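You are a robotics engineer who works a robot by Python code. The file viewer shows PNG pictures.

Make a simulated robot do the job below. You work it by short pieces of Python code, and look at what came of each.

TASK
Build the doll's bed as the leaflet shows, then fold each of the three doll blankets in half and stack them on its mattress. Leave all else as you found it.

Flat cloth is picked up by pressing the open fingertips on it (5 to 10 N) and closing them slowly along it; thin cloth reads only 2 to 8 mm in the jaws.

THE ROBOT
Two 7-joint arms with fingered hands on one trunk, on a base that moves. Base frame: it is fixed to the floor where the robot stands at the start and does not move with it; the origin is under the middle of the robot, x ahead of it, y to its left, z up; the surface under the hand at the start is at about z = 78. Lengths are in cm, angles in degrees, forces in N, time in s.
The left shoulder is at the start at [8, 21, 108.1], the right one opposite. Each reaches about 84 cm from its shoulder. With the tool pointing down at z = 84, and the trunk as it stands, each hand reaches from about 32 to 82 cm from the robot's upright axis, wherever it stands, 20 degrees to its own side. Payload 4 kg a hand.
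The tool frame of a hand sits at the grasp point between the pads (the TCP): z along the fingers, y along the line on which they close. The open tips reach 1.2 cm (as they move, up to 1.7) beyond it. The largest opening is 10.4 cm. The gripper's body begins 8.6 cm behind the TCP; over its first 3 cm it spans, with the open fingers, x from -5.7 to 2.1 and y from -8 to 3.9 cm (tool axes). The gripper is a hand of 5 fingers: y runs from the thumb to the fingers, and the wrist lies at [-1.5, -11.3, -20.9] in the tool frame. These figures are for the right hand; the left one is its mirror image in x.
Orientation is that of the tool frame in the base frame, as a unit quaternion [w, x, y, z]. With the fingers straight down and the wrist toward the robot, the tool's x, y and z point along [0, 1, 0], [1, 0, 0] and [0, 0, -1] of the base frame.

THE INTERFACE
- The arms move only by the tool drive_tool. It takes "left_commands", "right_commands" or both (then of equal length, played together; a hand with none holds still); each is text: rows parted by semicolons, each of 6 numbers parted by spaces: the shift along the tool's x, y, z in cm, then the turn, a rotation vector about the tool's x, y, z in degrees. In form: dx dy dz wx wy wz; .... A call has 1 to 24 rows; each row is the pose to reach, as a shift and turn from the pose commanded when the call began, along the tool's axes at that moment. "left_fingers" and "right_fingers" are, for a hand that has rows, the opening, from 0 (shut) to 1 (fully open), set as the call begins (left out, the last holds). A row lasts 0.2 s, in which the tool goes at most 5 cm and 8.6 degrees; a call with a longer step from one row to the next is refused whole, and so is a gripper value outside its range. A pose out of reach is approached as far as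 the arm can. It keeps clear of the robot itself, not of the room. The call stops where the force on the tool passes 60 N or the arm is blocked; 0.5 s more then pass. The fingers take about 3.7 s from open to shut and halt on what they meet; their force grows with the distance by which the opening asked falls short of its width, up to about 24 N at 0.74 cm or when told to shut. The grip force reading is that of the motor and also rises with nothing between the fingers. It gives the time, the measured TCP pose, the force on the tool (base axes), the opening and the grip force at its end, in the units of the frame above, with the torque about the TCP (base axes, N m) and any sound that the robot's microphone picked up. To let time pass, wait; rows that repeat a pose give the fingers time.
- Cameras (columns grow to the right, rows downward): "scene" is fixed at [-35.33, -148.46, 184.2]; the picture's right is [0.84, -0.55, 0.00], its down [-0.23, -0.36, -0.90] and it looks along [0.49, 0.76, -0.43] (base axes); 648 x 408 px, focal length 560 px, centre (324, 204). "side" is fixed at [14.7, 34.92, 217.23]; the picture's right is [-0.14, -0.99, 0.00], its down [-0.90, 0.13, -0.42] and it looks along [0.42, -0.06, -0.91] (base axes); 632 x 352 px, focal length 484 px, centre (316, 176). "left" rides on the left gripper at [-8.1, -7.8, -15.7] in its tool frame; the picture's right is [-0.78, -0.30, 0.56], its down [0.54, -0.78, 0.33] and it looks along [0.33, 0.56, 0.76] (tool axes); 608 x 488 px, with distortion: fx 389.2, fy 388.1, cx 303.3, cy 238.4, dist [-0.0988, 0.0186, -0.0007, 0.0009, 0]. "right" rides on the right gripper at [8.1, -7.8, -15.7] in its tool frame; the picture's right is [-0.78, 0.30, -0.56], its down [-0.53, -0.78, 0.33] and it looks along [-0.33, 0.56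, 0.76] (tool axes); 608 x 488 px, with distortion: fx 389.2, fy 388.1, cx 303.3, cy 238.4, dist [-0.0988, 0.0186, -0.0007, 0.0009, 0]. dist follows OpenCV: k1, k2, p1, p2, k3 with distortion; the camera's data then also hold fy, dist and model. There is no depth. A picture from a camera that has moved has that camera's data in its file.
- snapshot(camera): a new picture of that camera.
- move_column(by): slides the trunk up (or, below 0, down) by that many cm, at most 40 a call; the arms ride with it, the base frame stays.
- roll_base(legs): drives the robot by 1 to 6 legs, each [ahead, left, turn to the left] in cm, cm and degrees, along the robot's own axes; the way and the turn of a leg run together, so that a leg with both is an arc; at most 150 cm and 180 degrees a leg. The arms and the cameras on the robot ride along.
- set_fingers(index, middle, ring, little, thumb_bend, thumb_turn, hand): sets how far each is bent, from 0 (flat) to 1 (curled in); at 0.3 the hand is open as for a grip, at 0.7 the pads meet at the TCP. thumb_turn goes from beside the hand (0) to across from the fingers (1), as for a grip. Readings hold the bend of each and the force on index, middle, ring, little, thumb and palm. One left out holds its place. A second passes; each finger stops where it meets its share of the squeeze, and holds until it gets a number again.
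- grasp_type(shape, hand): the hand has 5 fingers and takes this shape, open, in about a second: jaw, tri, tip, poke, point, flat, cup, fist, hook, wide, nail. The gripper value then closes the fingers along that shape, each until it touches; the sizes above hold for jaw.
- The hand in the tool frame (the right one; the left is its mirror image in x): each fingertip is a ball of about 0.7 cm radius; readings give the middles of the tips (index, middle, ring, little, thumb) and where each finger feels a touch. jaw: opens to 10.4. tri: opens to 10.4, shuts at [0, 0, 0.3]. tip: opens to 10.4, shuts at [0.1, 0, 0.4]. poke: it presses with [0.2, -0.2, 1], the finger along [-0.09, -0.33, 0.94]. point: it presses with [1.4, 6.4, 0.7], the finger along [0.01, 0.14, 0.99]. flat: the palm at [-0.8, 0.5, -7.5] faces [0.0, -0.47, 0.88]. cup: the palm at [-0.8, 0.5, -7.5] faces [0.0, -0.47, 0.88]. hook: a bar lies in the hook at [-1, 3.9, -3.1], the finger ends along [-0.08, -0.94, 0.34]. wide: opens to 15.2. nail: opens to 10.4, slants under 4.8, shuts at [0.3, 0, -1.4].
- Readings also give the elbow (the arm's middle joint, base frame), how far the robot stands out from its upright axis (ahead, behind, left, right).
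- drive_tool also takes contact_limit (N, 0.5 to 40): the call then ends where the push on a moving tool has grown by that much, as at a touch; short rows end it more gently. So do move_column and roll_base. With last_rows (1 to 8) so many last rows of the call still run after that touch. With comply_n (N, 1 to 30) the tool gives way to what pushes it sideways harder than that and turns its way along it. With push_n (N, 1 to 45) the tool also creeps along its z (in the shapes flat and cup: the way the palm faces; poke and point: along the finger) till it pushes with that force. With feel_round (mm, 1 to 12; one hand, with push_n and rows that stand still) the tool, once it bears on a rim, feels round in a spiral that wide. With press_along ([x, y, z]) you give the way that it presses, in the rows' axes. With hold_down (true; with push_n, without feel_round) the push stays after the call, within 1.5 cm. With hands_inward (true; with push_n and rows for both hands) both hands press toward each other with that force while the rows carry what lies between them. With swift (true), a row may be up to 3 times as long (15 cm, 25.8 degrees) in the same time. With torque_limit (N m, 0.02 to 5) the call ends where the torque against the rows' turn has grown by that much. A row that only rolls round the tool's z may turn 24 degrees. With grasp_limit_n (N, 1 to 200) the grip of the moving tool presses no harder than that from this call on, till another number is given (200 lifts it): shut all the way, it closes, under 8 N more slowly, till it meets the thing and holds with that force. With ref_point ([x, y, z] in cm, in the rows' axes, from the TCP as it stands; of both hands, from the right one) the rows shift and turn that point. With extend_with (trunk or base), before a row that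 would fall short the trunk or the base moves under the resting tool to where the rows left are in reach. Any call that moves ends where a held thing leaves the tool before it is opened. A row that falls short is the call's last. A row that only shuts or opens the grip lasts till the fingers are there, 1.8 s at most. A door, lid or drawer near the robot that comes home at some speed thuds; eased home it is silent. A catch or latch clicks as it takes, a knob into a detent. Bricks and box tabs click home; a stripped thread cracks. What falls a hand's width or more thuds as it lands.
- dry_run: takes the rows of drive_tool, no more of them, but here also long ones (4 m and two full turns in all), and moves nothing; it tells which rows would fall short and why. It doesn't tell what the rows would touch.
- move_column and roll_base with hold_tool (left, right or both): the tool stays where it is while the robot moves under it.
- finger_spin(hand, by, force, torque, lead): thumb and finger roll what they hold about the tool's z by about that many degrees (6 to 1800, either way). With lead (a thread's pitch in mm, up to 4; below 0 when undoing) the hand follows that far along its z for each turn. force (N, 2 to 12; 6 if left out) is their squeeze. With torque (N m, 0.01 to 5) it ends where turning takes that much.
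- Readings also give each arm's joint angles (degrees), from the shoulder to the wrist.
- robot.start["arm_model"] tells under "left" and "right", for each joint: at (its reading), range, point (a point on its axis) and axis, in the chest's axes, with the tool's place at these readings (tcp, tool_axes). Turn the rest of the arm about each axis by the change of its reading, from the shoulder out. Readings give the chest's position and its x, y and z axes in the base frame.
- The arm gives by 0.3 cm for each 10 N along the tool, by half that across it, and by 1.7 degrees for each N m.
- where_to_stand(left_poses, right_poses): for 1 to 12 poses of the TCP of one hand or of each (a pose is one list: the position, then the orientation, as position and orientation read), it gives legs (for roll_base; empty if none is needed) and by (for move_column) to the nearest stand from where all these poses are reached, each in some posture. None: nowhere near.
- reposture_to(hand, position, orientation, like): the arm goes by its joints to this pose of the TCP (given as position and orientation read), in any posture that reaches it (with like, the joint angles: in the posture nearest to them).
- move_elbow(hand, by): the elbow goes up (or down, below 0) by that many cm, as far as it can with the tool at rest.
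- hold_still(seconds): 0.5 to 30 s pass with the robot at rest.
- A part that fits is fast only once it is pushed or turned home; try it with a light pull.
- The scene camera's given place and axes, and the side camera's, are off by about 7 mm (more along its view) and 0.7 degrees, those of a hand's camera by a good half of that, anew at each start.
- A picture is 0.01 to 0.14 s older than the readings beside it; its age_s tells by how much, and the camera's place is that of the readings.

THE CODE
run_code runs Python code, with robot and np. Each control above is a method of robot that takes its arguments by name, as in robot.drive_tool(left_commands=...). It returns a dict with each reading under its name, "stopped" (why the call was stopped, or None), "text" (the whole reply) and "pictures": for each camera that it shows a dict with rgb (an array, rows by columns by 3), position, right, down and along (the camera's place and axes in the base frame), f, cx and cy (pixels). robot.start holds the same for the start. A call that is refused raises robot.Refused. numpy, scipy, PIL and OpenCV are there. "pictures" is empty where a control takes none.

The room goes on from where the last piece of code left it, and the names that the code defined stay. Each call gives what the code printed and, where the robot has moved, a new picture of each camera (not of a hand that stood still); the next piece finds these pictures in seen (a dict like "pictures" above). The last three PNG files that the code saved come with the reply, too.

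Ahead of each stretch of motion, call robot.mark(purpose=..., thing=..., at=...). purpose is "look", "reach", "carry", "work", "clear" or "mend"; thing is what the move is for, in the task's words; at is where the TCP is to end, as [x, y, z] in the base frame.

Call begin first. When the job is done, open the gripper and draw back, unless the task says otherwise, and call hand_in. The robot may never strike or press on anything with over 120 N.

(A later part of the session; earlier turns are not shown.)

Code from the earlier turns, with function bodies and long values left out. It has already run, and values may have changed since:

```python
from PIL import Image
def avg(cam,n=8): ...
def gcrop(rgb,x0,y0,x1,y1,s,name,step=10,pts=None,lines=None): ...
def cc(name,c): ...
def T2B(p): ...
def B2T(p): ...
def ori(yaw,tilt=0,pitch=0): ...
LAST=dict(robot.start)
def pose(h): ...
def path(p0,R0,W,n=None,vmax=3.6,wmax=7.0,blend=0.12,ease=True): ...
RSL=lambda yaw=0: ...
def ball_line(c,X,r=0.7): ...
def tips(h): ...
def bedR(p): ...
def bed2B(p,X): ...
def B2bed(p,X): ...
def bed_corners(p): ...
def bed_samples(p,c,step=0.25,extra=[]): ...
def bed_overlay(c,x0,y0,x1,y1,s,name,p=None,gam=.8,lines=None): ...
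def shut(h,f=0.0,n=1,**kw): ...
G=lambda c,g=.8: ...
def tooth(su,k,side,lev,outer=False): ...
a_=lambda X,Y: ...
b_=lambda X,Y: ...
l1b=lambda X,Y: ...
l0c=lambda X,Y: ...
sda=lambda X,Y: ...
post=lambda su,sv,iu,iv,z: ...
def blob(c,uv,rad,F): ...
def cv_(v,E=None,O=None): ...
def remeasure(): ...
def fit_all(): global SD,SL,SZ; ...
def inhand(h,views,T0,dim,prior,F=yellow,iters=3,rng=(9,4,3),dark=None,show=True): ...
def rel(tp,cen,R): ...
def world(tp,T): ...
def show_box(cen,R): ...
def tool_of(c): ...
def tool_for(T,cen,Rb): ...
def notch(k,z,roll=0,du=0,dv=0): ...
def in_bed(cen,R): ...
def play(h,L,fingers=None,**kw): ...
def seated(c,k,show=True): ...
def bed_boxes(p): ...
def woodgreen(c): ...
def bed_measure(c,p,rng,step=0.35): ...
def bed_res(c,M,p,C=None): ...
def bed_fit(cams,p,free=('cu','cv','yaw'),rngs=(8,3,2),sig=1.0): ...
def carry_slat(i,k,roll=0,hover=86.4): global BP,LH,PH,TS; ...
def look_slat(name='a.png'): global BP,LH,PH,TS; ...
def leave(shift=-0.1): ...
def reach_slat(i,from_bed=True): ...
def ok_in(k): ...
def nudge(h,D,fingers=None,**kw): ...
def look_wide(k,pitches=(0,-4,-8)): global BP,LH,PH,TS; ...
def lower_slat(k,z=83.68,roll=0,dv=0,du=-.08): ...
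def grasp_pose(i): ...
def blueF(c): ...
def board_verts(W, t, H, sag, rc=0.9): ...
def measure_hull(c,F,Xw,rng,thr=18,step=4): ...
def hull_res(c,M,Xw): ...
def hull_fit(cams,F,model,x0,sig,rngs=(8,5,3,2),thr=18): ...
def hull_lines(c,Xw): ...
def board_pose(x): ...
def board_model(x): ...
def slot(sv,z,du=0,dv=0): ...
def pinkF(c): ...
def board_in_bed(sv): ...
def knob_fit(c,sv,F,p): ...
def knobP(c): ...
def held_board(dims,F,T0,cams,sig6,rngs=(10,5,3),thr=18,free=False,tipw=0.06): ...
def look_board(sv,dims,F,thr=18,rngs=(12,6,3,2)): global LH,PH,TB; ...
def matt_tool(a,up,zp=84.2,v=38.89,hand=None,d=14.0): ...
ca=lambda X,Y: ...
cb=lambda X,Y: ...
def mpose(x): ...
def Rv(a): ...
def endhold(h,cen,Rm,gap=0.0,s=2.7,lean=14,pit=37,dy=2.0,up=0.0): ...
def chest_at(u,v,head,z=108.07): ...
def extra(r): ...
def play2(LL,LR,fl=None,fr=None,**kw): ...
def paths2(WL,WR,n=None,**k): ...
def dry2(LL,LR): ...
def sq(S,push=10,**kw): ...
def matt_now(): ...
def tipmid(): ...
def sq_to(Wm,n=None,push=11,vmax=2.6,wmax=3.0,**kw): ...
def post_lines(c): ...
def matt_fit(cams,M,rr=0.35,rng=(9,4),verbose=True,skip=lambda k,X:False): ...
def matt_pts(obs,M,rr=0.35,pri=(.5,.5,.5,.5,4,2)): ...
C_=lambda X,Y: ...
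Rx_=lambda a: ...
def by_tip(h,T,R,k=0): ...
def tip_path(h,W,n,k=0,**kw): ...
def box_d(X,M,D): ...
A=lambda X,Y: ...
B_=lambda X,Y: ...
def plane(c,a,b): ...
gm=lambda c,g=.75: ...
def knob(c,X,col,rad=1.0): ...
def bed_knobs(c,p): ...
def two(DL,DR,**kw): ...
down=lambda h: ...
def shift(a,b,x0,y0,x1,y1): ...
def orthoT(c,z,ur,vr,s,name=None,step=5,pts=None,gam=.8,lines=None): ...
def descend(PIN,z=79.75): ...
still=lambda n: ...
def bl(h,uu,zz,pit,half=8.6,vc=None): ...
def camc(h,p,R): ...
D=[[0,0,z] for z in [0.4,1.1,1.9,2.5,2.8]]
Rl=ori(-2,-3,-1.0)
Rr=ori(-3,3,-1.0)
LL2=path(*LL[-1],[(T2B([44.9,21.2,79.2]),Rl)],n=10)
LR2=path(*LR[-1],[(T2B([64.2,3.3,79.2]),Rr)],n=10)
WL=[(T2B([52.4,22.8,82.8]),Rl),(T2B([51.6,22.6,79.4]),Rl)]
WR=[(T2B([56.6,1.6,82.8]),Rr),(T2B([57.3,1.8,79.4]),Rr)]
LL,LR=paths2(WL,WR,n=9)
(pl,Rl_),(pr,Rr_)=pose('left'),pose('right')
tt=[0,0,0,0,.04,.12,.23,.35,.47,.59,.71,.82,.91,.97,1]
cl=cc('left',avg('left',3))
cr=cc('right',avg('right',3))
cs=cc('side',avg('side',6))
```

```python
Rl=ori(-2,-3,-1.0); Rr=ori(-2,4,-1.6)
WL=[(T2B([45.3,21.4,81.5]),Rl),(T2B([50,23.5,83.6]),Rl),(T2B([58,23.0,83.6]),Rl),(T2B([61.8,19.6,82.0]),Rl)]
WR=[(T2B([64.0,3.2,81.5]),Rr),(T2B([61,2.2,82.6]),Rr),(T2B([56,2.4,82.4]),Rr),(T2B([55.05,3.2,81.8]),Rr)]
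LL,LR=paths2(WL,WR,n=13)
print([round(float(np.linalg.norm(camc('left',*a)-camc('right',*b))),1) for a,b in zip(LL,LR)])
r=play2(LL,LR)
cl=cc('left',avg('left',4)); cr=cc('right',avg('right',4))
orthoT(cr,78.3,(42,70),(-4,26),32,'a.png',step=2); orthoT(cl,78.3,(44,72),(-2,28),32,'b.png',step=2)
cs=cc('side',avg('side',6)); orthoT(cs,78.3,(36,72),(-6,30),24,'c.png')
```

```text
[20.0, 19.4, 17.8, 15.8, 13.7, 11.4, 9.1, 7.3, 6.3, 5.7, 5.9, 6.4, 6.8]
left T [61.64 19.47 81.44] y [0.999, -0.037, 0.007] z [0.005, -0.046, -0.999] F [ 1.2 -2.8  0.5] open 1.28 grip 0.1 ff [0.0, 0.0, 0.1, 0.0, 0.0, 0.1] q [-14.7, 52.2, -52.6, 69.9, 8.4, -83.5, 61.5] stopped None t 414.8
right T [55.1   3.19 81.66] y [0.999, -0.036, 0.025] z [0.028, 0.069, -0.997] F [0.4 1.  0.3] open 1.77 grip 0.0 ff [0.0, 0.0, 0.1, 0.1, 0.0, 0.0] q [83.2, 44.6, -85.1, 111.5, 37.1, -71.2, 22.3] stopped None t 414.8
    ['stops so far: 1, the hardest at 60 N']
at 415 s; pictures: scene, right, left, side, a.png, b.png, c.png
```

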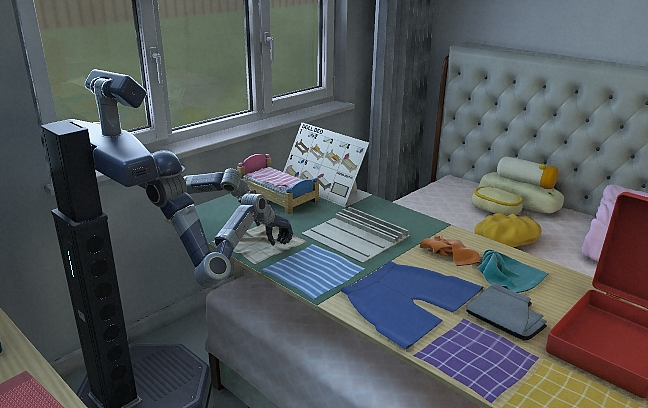

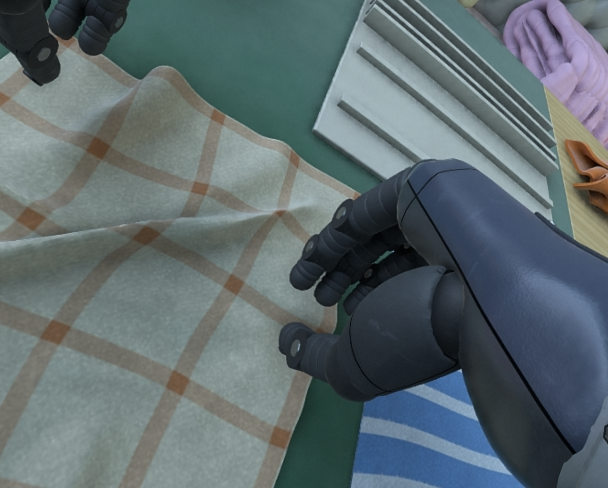

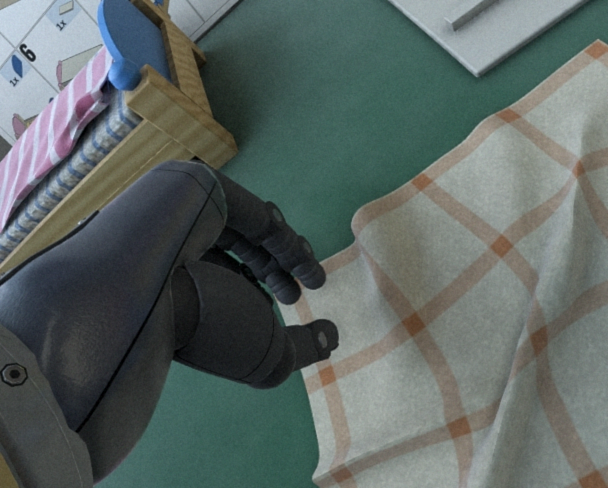

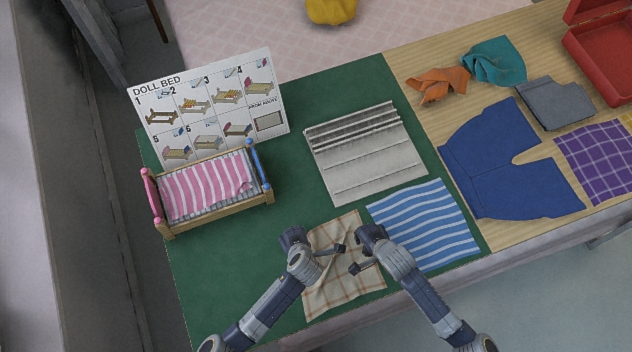

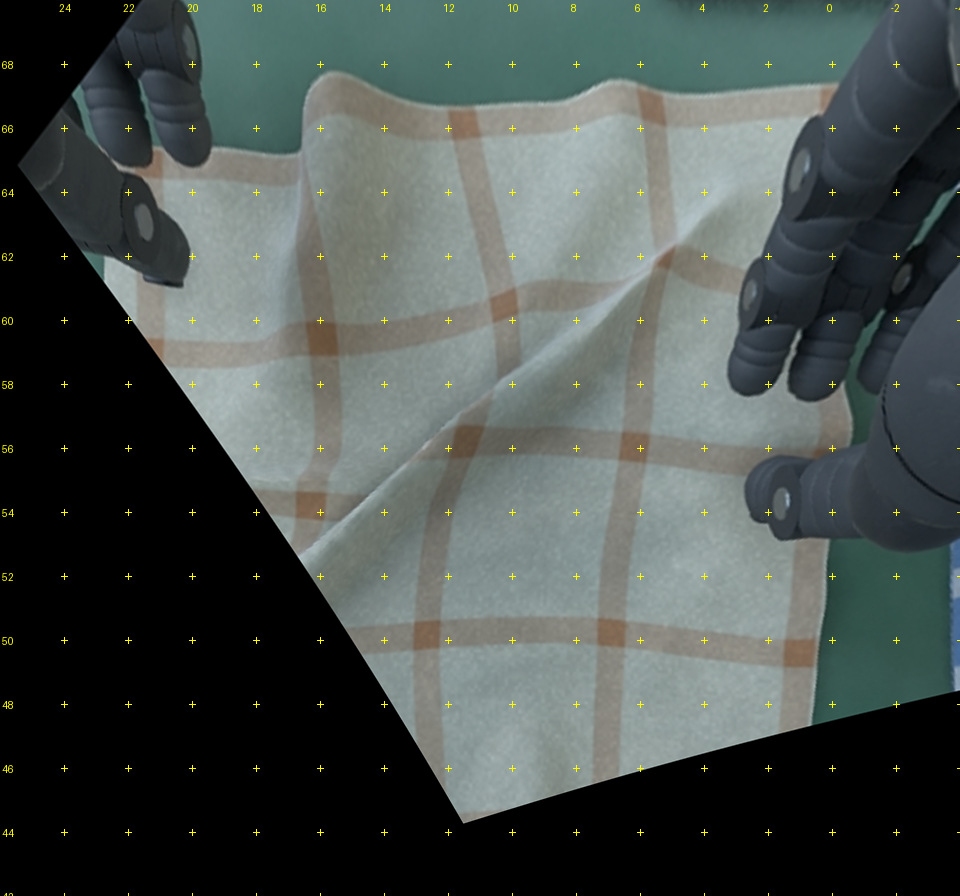

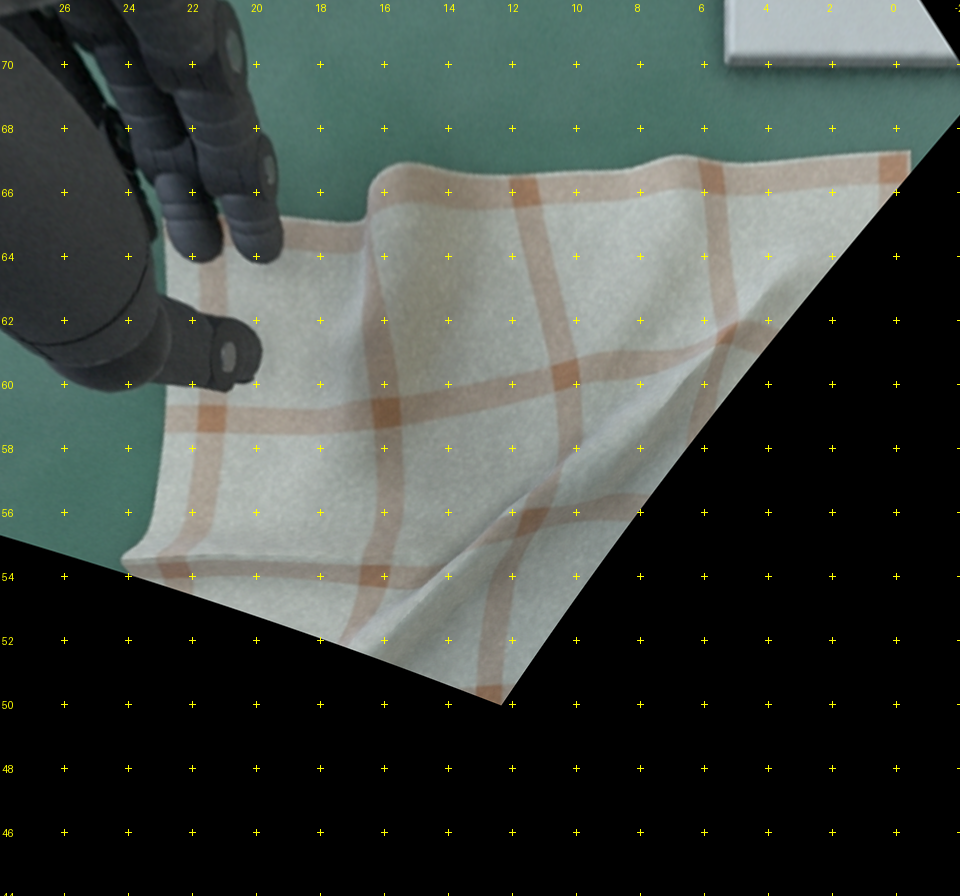

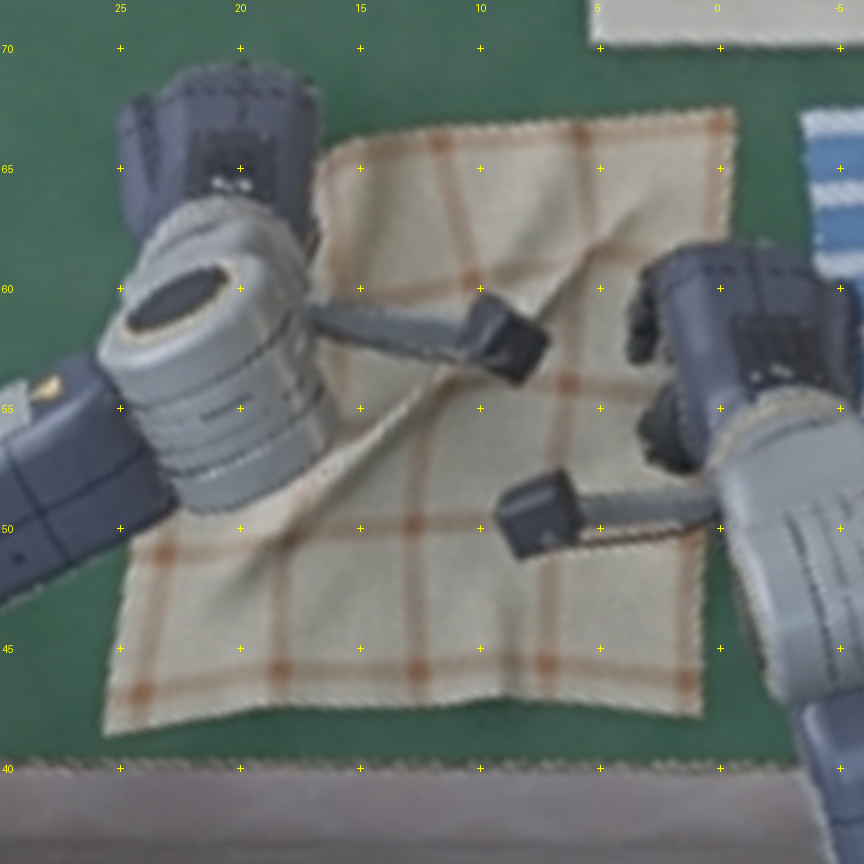

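```python
Rl=ori(-2,-3,-1.0); Rr=ori(-2,4,-1.6)
LL,LR=paths2([(T2B([61.7,19.7,79.45]),Rl)],[(T2B([55.15,2.95,79.9]),Rr)],n=5)
r=play2(LL,LR,None,0.31)
(pl,Rl_),(pr,Rr_)=pose('left'),pose('right')
tt=[0,0,0,0,.1,.3,.5,.7,.9,1]
r=play2([(pl+T2B([2.2,2.7,0])*t,Rl_) for t in tt],[(T2B([55.15,2.95,79.9]),Rr) for t in tt],push_n=5.5)
print(LAST['right_fingertips'])
cl=cc('left',avg('left',3)); cr=cc('right',avg('right',3))
orthoT(cr,78.3,(42,70),(-4,26),32,'a.png',step=2); orthoT(cl,78.3,(44,72),(-2,28),32,'b.png',step=2)
cs=cc('side',avg('side',6)); orthoT(cs,78.3,(36,72),(-6,30),24,'c.png')
```

```text
left T [61.72 19.69 79.41] y [0.999, -0.037, 0.016] z [0.014, -0.055, -0.998] F [ 1.3 -0.3 -0.8] open 1.28 grip 0.1 ff [0.1, 0.0, 0.0, 0.1, 0.2, 0.0] q [-14.0, 49.7, -53.3, 69.3, 6.6, -80.3, 62.3] stopped None t 416.1
right T [55.15  2.94 79.91] y [0.999, -0.035, 0.022] z [0.025, 0.069, -0.997] F [-1.2  1.5  0.8] open 2.93 grip 0.1 ff [0.1, 0.0, 0.0, 0.0, 0.0, 0.0] q [85.0, 42.7, -87.3, 109.7, 35.6, -68.5, 20.5] stopped None t 416.1
    ['stops so far: 1, the hardest at 60 N']
left T [63.82 22.15 79.25] y [0.999, -0.037, 0.02] z [0.018, -0.059, -0.998] F [-1.9 -5.5  7.1] open 1.65 grip 0.0 ff [0.0, 0.0, 0.0, 0.1, 0.1, 0.0] q [-10.2, 49.2, -52.4, 68.9, 7.5, -77.5, 58.4] stopped None t 418.6
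right T [55.12  3.01 79.29] y [0.999, -0.027, 0.034] z [0.035, 0.065, -0.997] F [-0.7  1.5  7.8] open 3.25 grip 0.1 ff [0.1, 0.1, 0.0, 0.0, 0.0, 0.0] q [85.8, 41.7, -88.5, 109.0, 34.8, -66.9, 19.5] stopped None t 418.6
    ['stops so far: 1, the hardest at 60 N']
[[0.62, 2.34, 0.41], [-1.08, 2.28, 0.44], [-2.77, 2.4, -0.05], [-4.36, 2.51, -1.3], [0.03, -2.37, 0.3]]
at 419 s; pictures: scene, right, left, side, a.png, b.png, c.png
```

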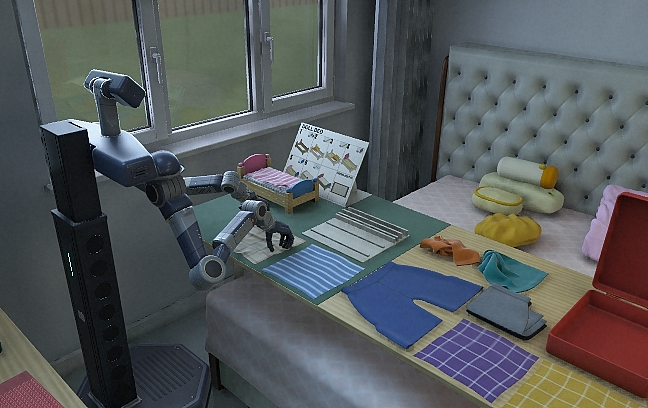

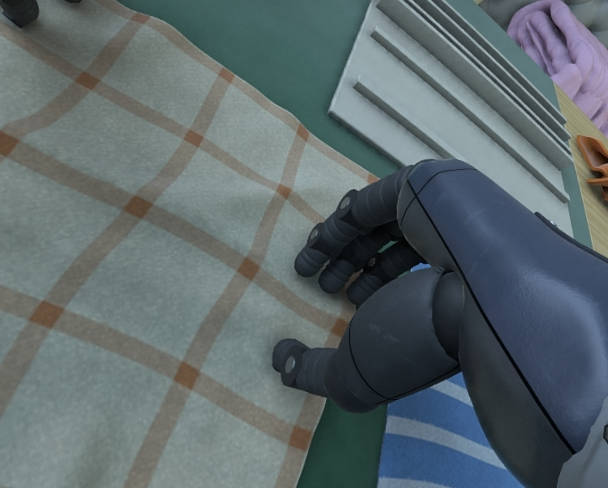

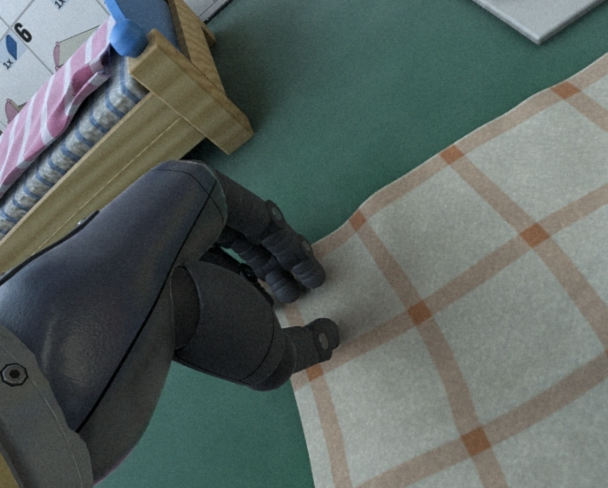

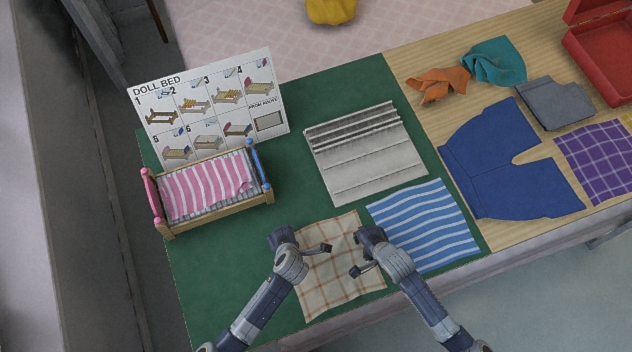

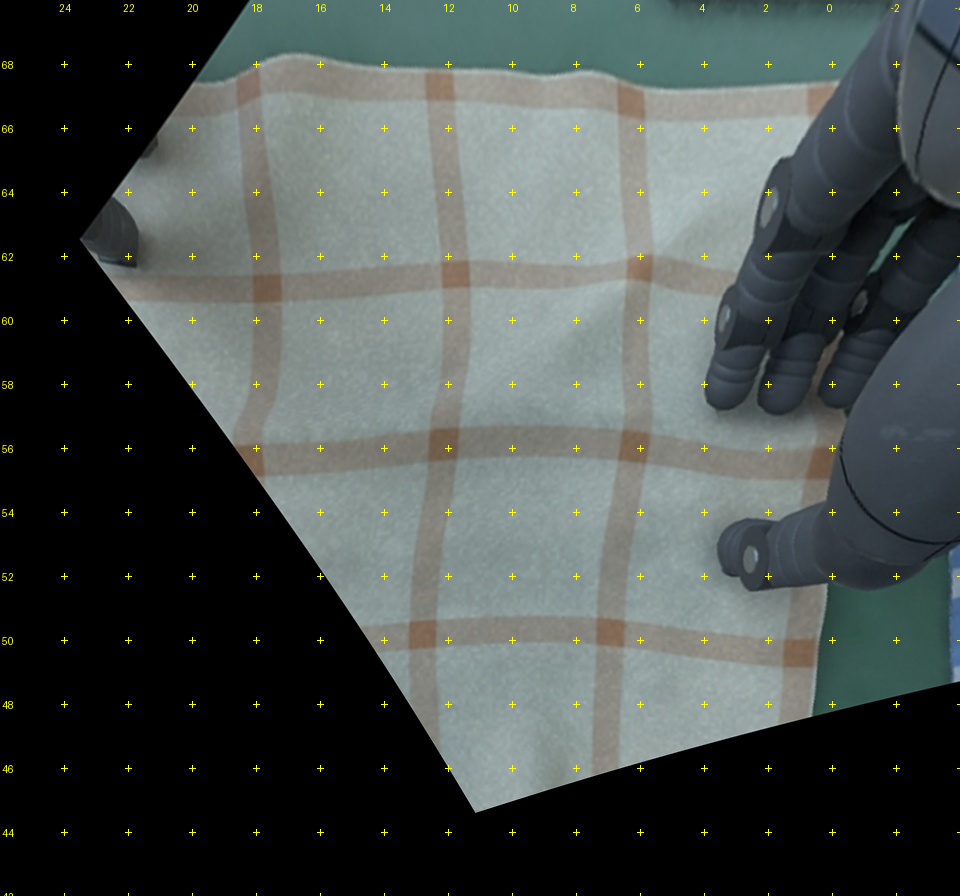

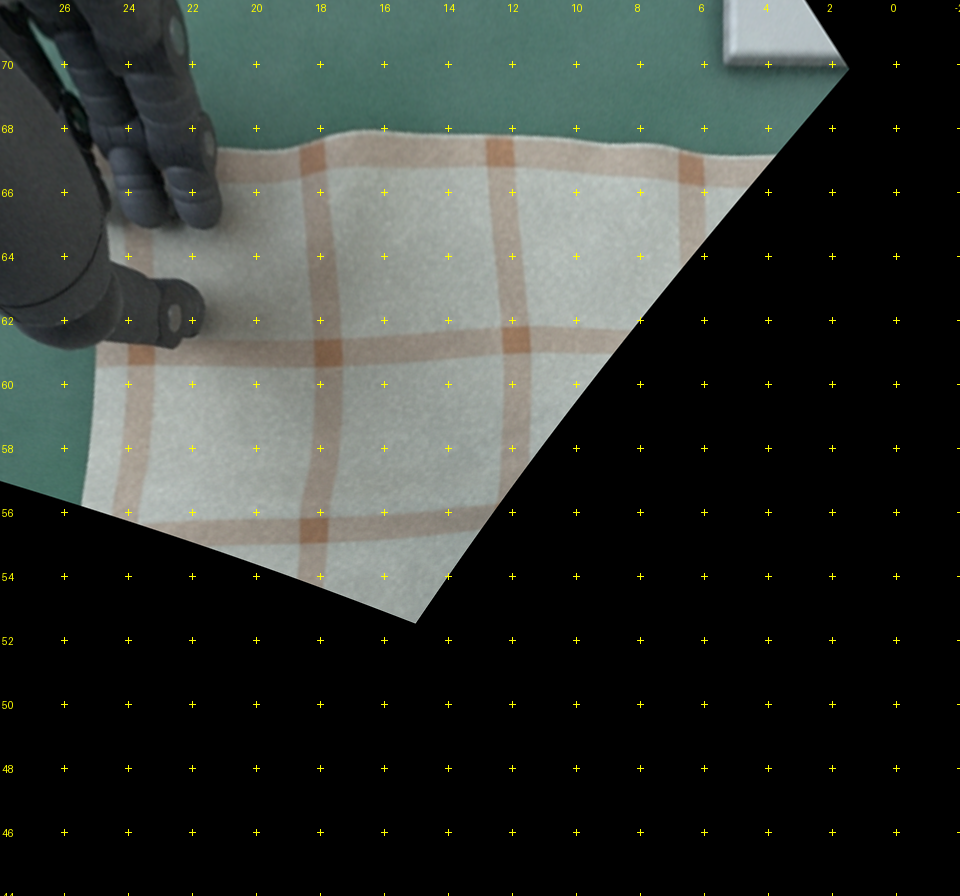

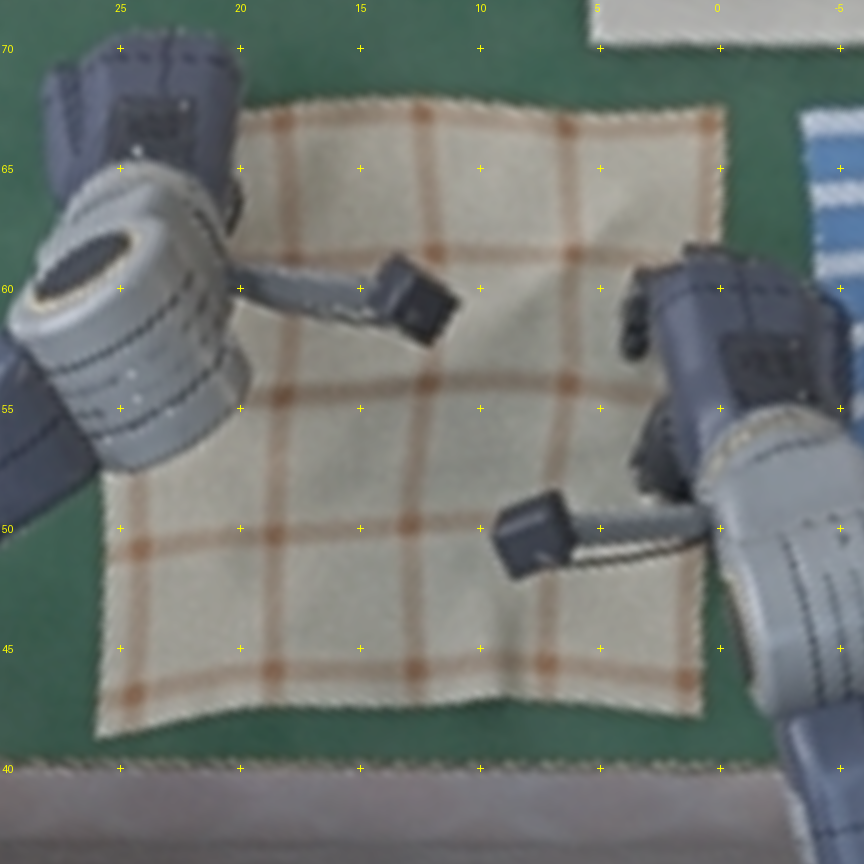

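```python
robot.mark(purpose='reach',thing='plaid doll blanket (midline)',at=list(map(float,T2B([54.7,22.45,79.3]))))
Rl=ori(1,-4,-2.6); Rr=ori(-1.5,4,-2.6)
LL=path(*pose('left'),[(T2B([63.6,22.3,81.3]),Rl),(T2B([55.2,22.6,81.6]),Rl),(T2B([54.7,22.45,79.6]),Rl)],n=12)
LR=path(*pose('right'),[(T2B([55.15,2.95,79.5]),Rr)],n=12)
print([round(float(np.linalg.norm(camc('left',*a)-camc('right',*b))),1) for a,b in zip(LL,LR)])
r=play2(LL,LR,0.31,None)
r=play2(*still(4),push_n=8.0)
for h in ['left','right']: print(h,LAST[h+'_fingertips'],LAST[h+'_mean force'],[B2T(t) for t in tips(h)[[0,1,4]]])
cl=cc('left',avg('left',3)); cr=cc('right',avg('right',3))
orthoT(cr,78.3,(42,70),(-4,26),32,'a.png',step=2); orthoT(cl,78.3,(42,70),(-2,28),32,'b.png',step=2)
```

```text
[9.8, 9.7, 9.2, 8.3, 7.4, 6.7, 6.1, 5.8, 5.6, 5.3, 5.2, 5.2]
left T [54.77 22.71 79.33] y [0.999, 0.018, 0.042] z [0.043, -0.066, -0.997] F [-0.8 -0.6  2.3] open 3.33 grip 0.1 ff [0.1, 0.0, 0.0, 0.0, 0.1, 0.1] q [-8.6, 38.7, -57.7, 88.0, -2.4, -90.1, 67.5] stopped None t 421.5
right T [55.12  2.92 79.32] y [0.999, -0.026, 0.042] z [0.044, 0.064, -0.997] F [-1.4  1.5  3.9] open 3.22 grip 0.1 ff [0.0, 0.0, 0.0, 0.0, 0.1, 0.0] q [86.7, 41.5, -88.9, 109.3, 34.7, -66.4, 19.1] stopped None t 421.5
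    ['stops so far: 1, the hardest at 60 N']
left T [54.75 22.69 79.36] y [0.999, 0.018, 0.04] z [0.041, -0.07, -0.997] F [-1.  -1.2  8.4] open 3.13 grip 0.0 ff [0.0, 0.0, 0.0, 0.1, 0.0, 0.1] q [-8.6, 38.7, -57.5, 87.8, -2.2, -89.8, 67.4] stopped None t 422.5
right T [55.15  2.99 79.3 ] y [0.999, -0.026, 0.042] z [0.044, 0.067, -0.997] F [-1.4  2.3 10.4] open 3.19 grip 0.0 ff [0.0, 0.1, 0.0, 0.0, 0.0, 0.0] q [86.5, 41.4, -88.8, 109.0, 34.7, -66.2, 19.0] stopped None t 422.5
    ['stops so far: 1, the hardest at 60 N']
left [[-0.66, 2.29, 0.44], [1.1, 2.4, 0.35], [2.75, 2.4, 0.16], [4.23, 2.64, -1.25], [-0.01, -2.36, 0.28]] [-0.86, -1.05, 6.56] [array([57.06, 22.04, 79.06]), array([57.14, 23.8 , 79.03]), array([52.4 , 22.62, 78.99])]
right [[0.62, 2.34, 0.41], [-1.08, 2.28, 0.44], [-2.77, 2.4, -0.05], [-4.36, 2.51, -1.3], [0.05, -2.33, 0.36]] [-1.78, 1.37, 6.57] [array([57.52,  3.57, 79.03]), array([57.42,  1.88, 78.88]), array([52.84,  3.12, 78.85])]
at 422 s; pictures: scene, left, side, a.png, b.png
```

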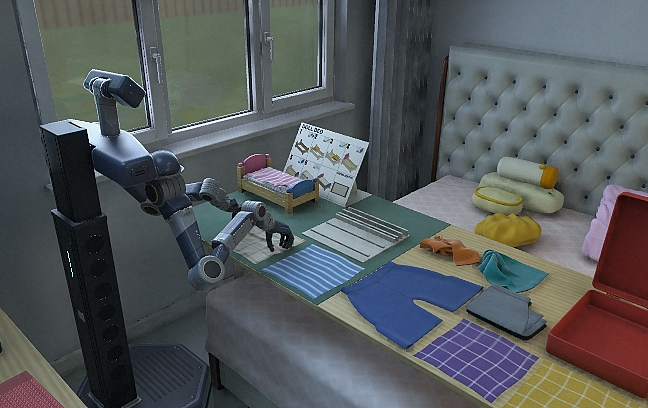

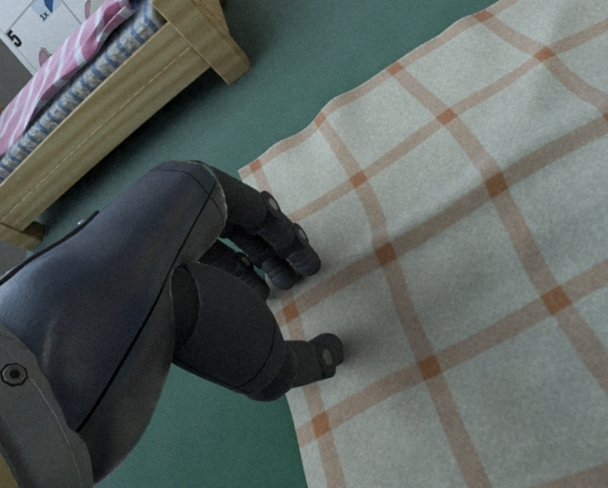

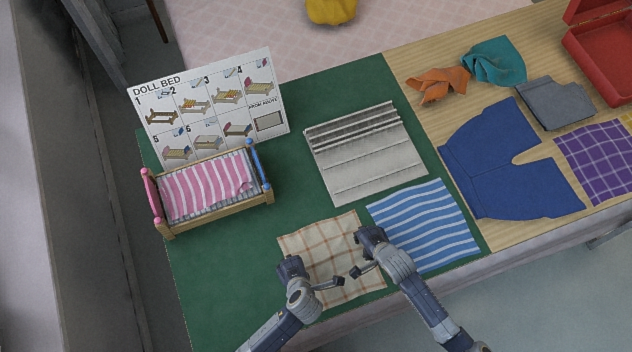

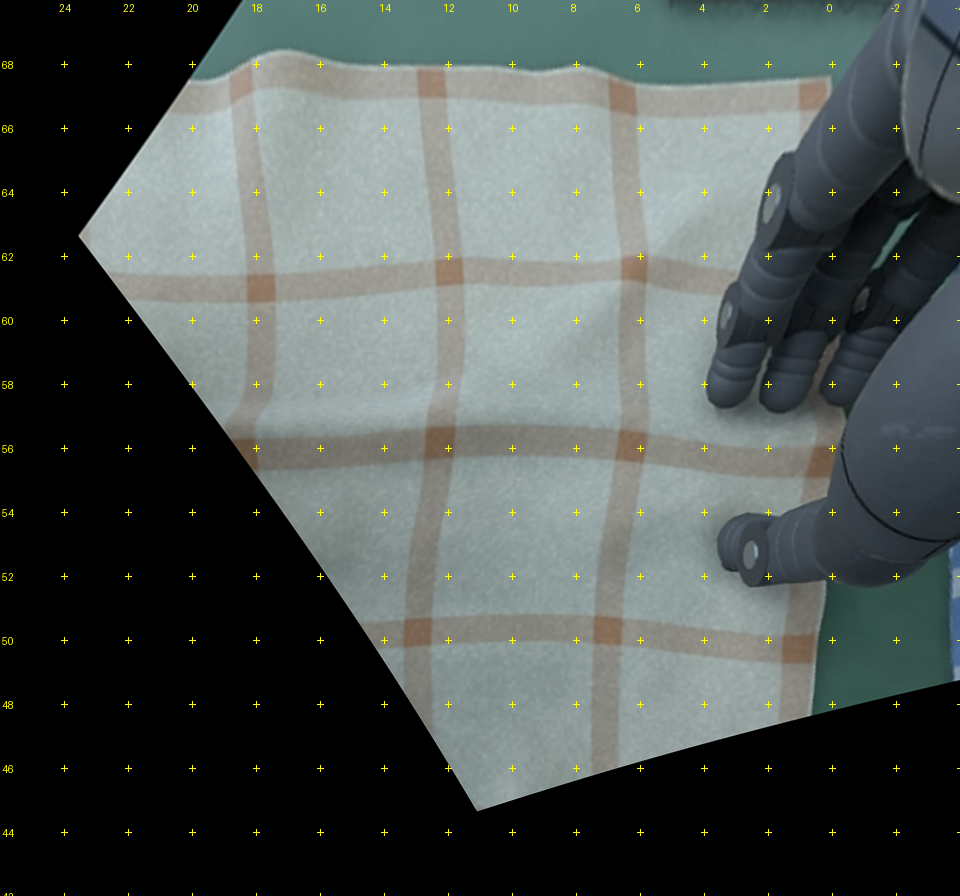

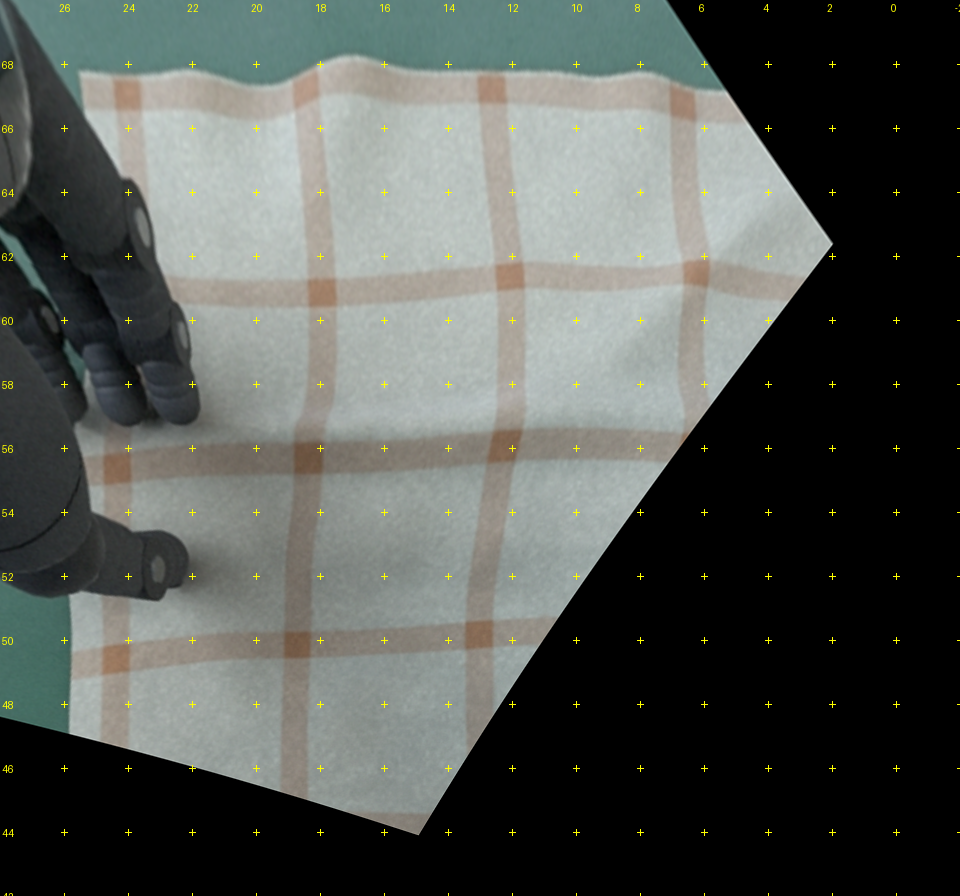

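```python
robot.mark(purpose='work',thing='plaid doll blanket (pinch its midline)',at=list(map(float,pose('left')[0])))
r=play2(*still(9),0.0,0.0,push_n=8.0)
for h in ['left','right']: print(h,LAST[h+'_fingertips'],LAST[h+'_mean force'])
cl=cc('left',avg('left',3)); cr=cc('right',avg('right',3))
Image.fromarray(np.hstack([gm(cl)[150:450,200:550],gm(cr)[150:450,58:408]])).resize((1750,750),Image.BICUBIC).save('a.png')
```

```text
left T [54.77 22.71 79.2 ] y [0.999, 0.018, 0.045] z [0.046, -0.066, -0.997] F [-0.6  0.4  6. ] open 0.0 grip 24.1 ff [0.0, 1.3, 0.1, 0.1, 0.1, 0.1] q [-8.7, 38.6, -57.6, 87.7, -2.6, -89.8, 67.6] stopped None t 426.2
right T [55.19  3.   79.4 ] y [0.998, -0.026, 0.05] z [0.051, 0.068, -0.996] F [-1.4  1.2 10.2] open 0.0 grip 24.0 ff [0.0, 0.1, 0.1, 0.0, 0.0, 0.1] q [86.8, 41.2, -88.8, 109.3, 34.7, -66.0, 18.9] stopped None t 426.2
    ['stops so far: 1, the hardest at 60 N']
left [[-0.6, -0.36, 0.22], [0.73, -0.21, 0.3], [2.75, 0.01, 0.0], [4.24, 0.17, -1.21], [-0.01, -1.15, 0.16]] [-1.41, 0.49, 7.57]
right [[0.63, -0.03, 0.26], [-1.1, -0.2, 0.3], [-2.79, -0.07, 0.15], [-4.42, 0.26, -1.19], [0.12, -1.22, 0.23]] [-1.56, 1.03, 8.45]
at 426 s; pictures: scene, right, left, side, a.png
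```

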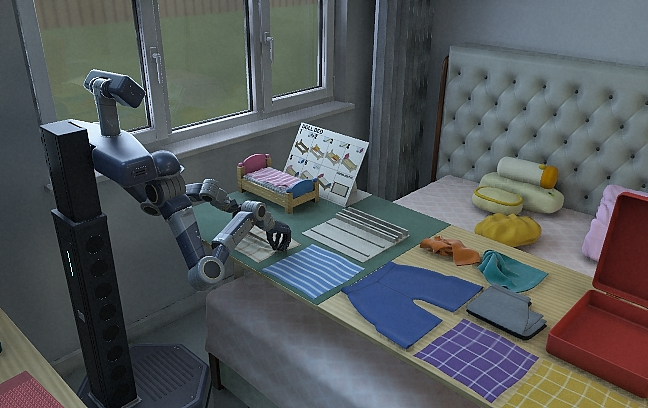

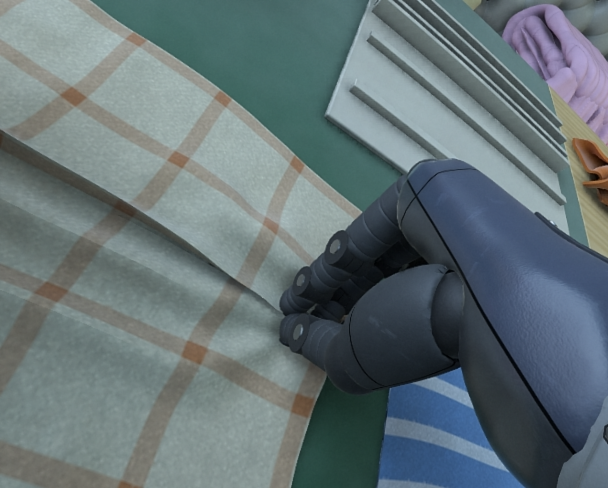

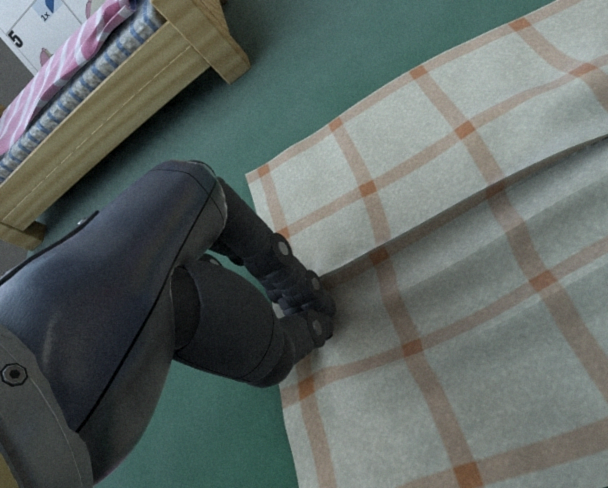

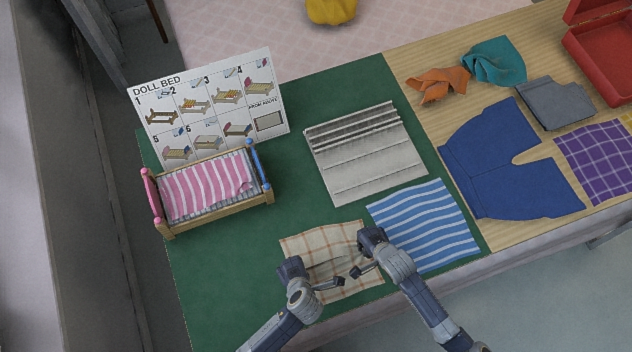

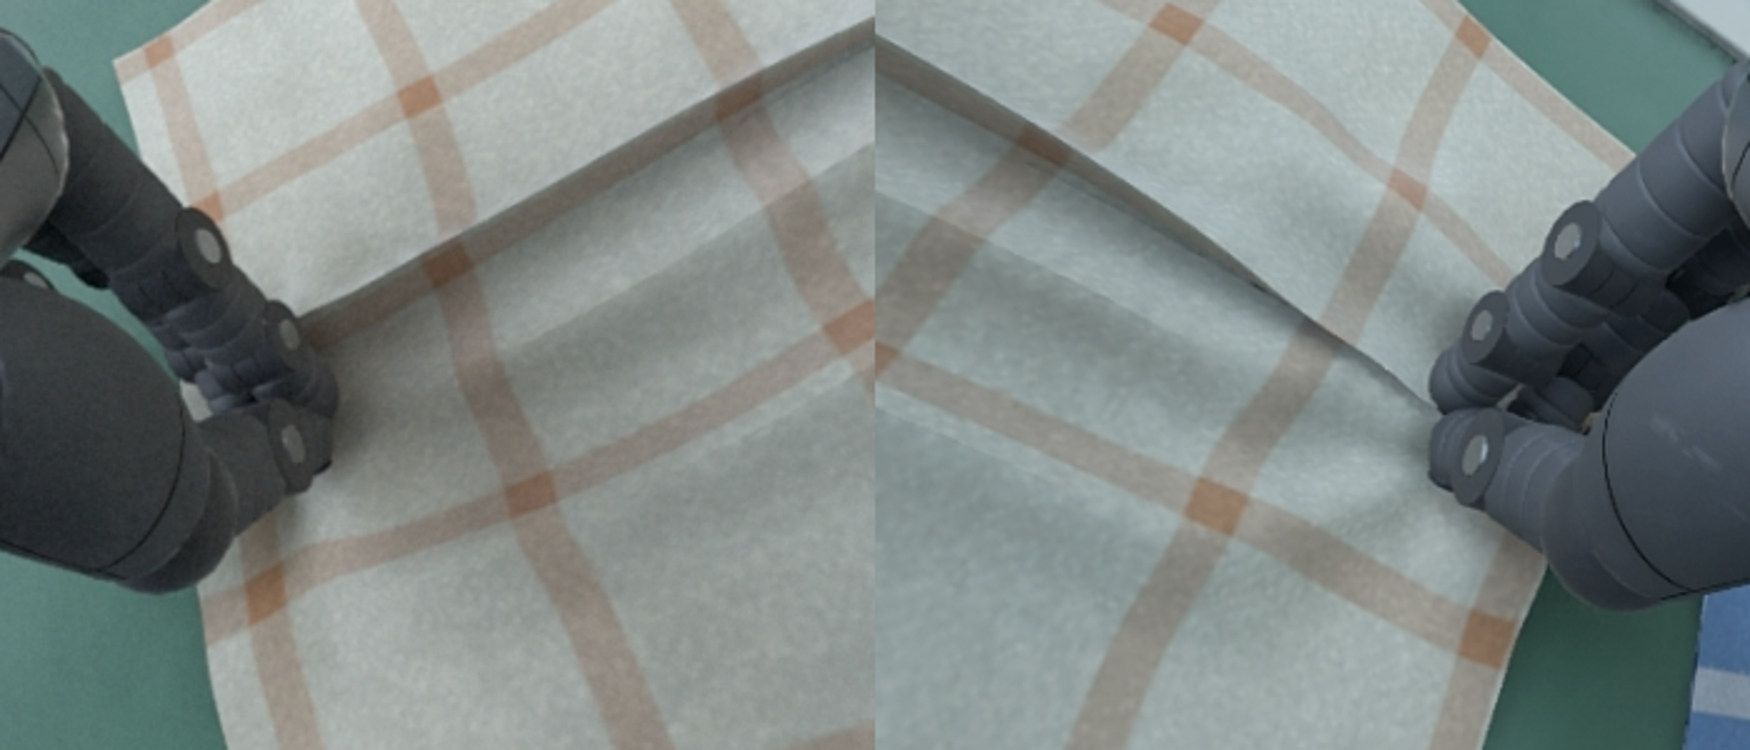

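```python
D=[[0,0,z] for z in [0.3,0.7,1.2,1.7,2.1,2.3]]
r=two(D,D)
for h in ['left','right']: print(h,LAST[h+'_fingertips'])
cl=cc('left',avg('left',4)); cr=cc('right',avg('right',4))
gcrop(gm(cl),200,80,608,488,2.6,'a.png',step=20); gcrop(gm(cr),0,60,408,488,2.6,'b.png',step=20)
orthoT(cl,79.0,(42,70),(-2,28),32,'c.png',step=2)
```

```text
left T [54.79 22.66 81.13] y [0.999, 0.018, 0.042] z [0.043, -0.066, -0.997] F [-0.5 -2.2 -2.3] open 0.0 grip 24.2 ff [0.0, 0.0, 0.1, 0.0, 0.0, 0.0] q [-9.5, 40.3, -56.2, 89.5, -1.4, -92.9, 66.6] stopped None t 427.8
right T [55.2   2.97 81.36] y [0.999, -0.026, 0.045] z [0.047, 0.07, -0.996] F [-0.7  2.7 -1.4] open 0.0 grip 24.0 ff [0.0, 0.0, 0.1, 0.0, 0.0, 0.1] q [84.9, 43.2, -85.6, 111.3, 36.6, -69.5, 20.1] stopped None t 427.8
    ['stops so far: 1, the hardest at 60 N']
left [[-0.6, -0.36, 0.22], [0.76, -0.14, 0.27], [2.75, 0.01, 0.0], [4.24, 0.17, -1.21], [-0.04, -0.95, 0.24]]
right [[0.72, 0.05, 0.35], [-1.09, -0.34, 0.32], [-2.79, -0.07, 0.15], [-4.42, 0.26, -1.19], [0.19, -0.97, 0.14]]
at 428 s; pictures: scene, right, left, side, a.png, b.png, c.png
```

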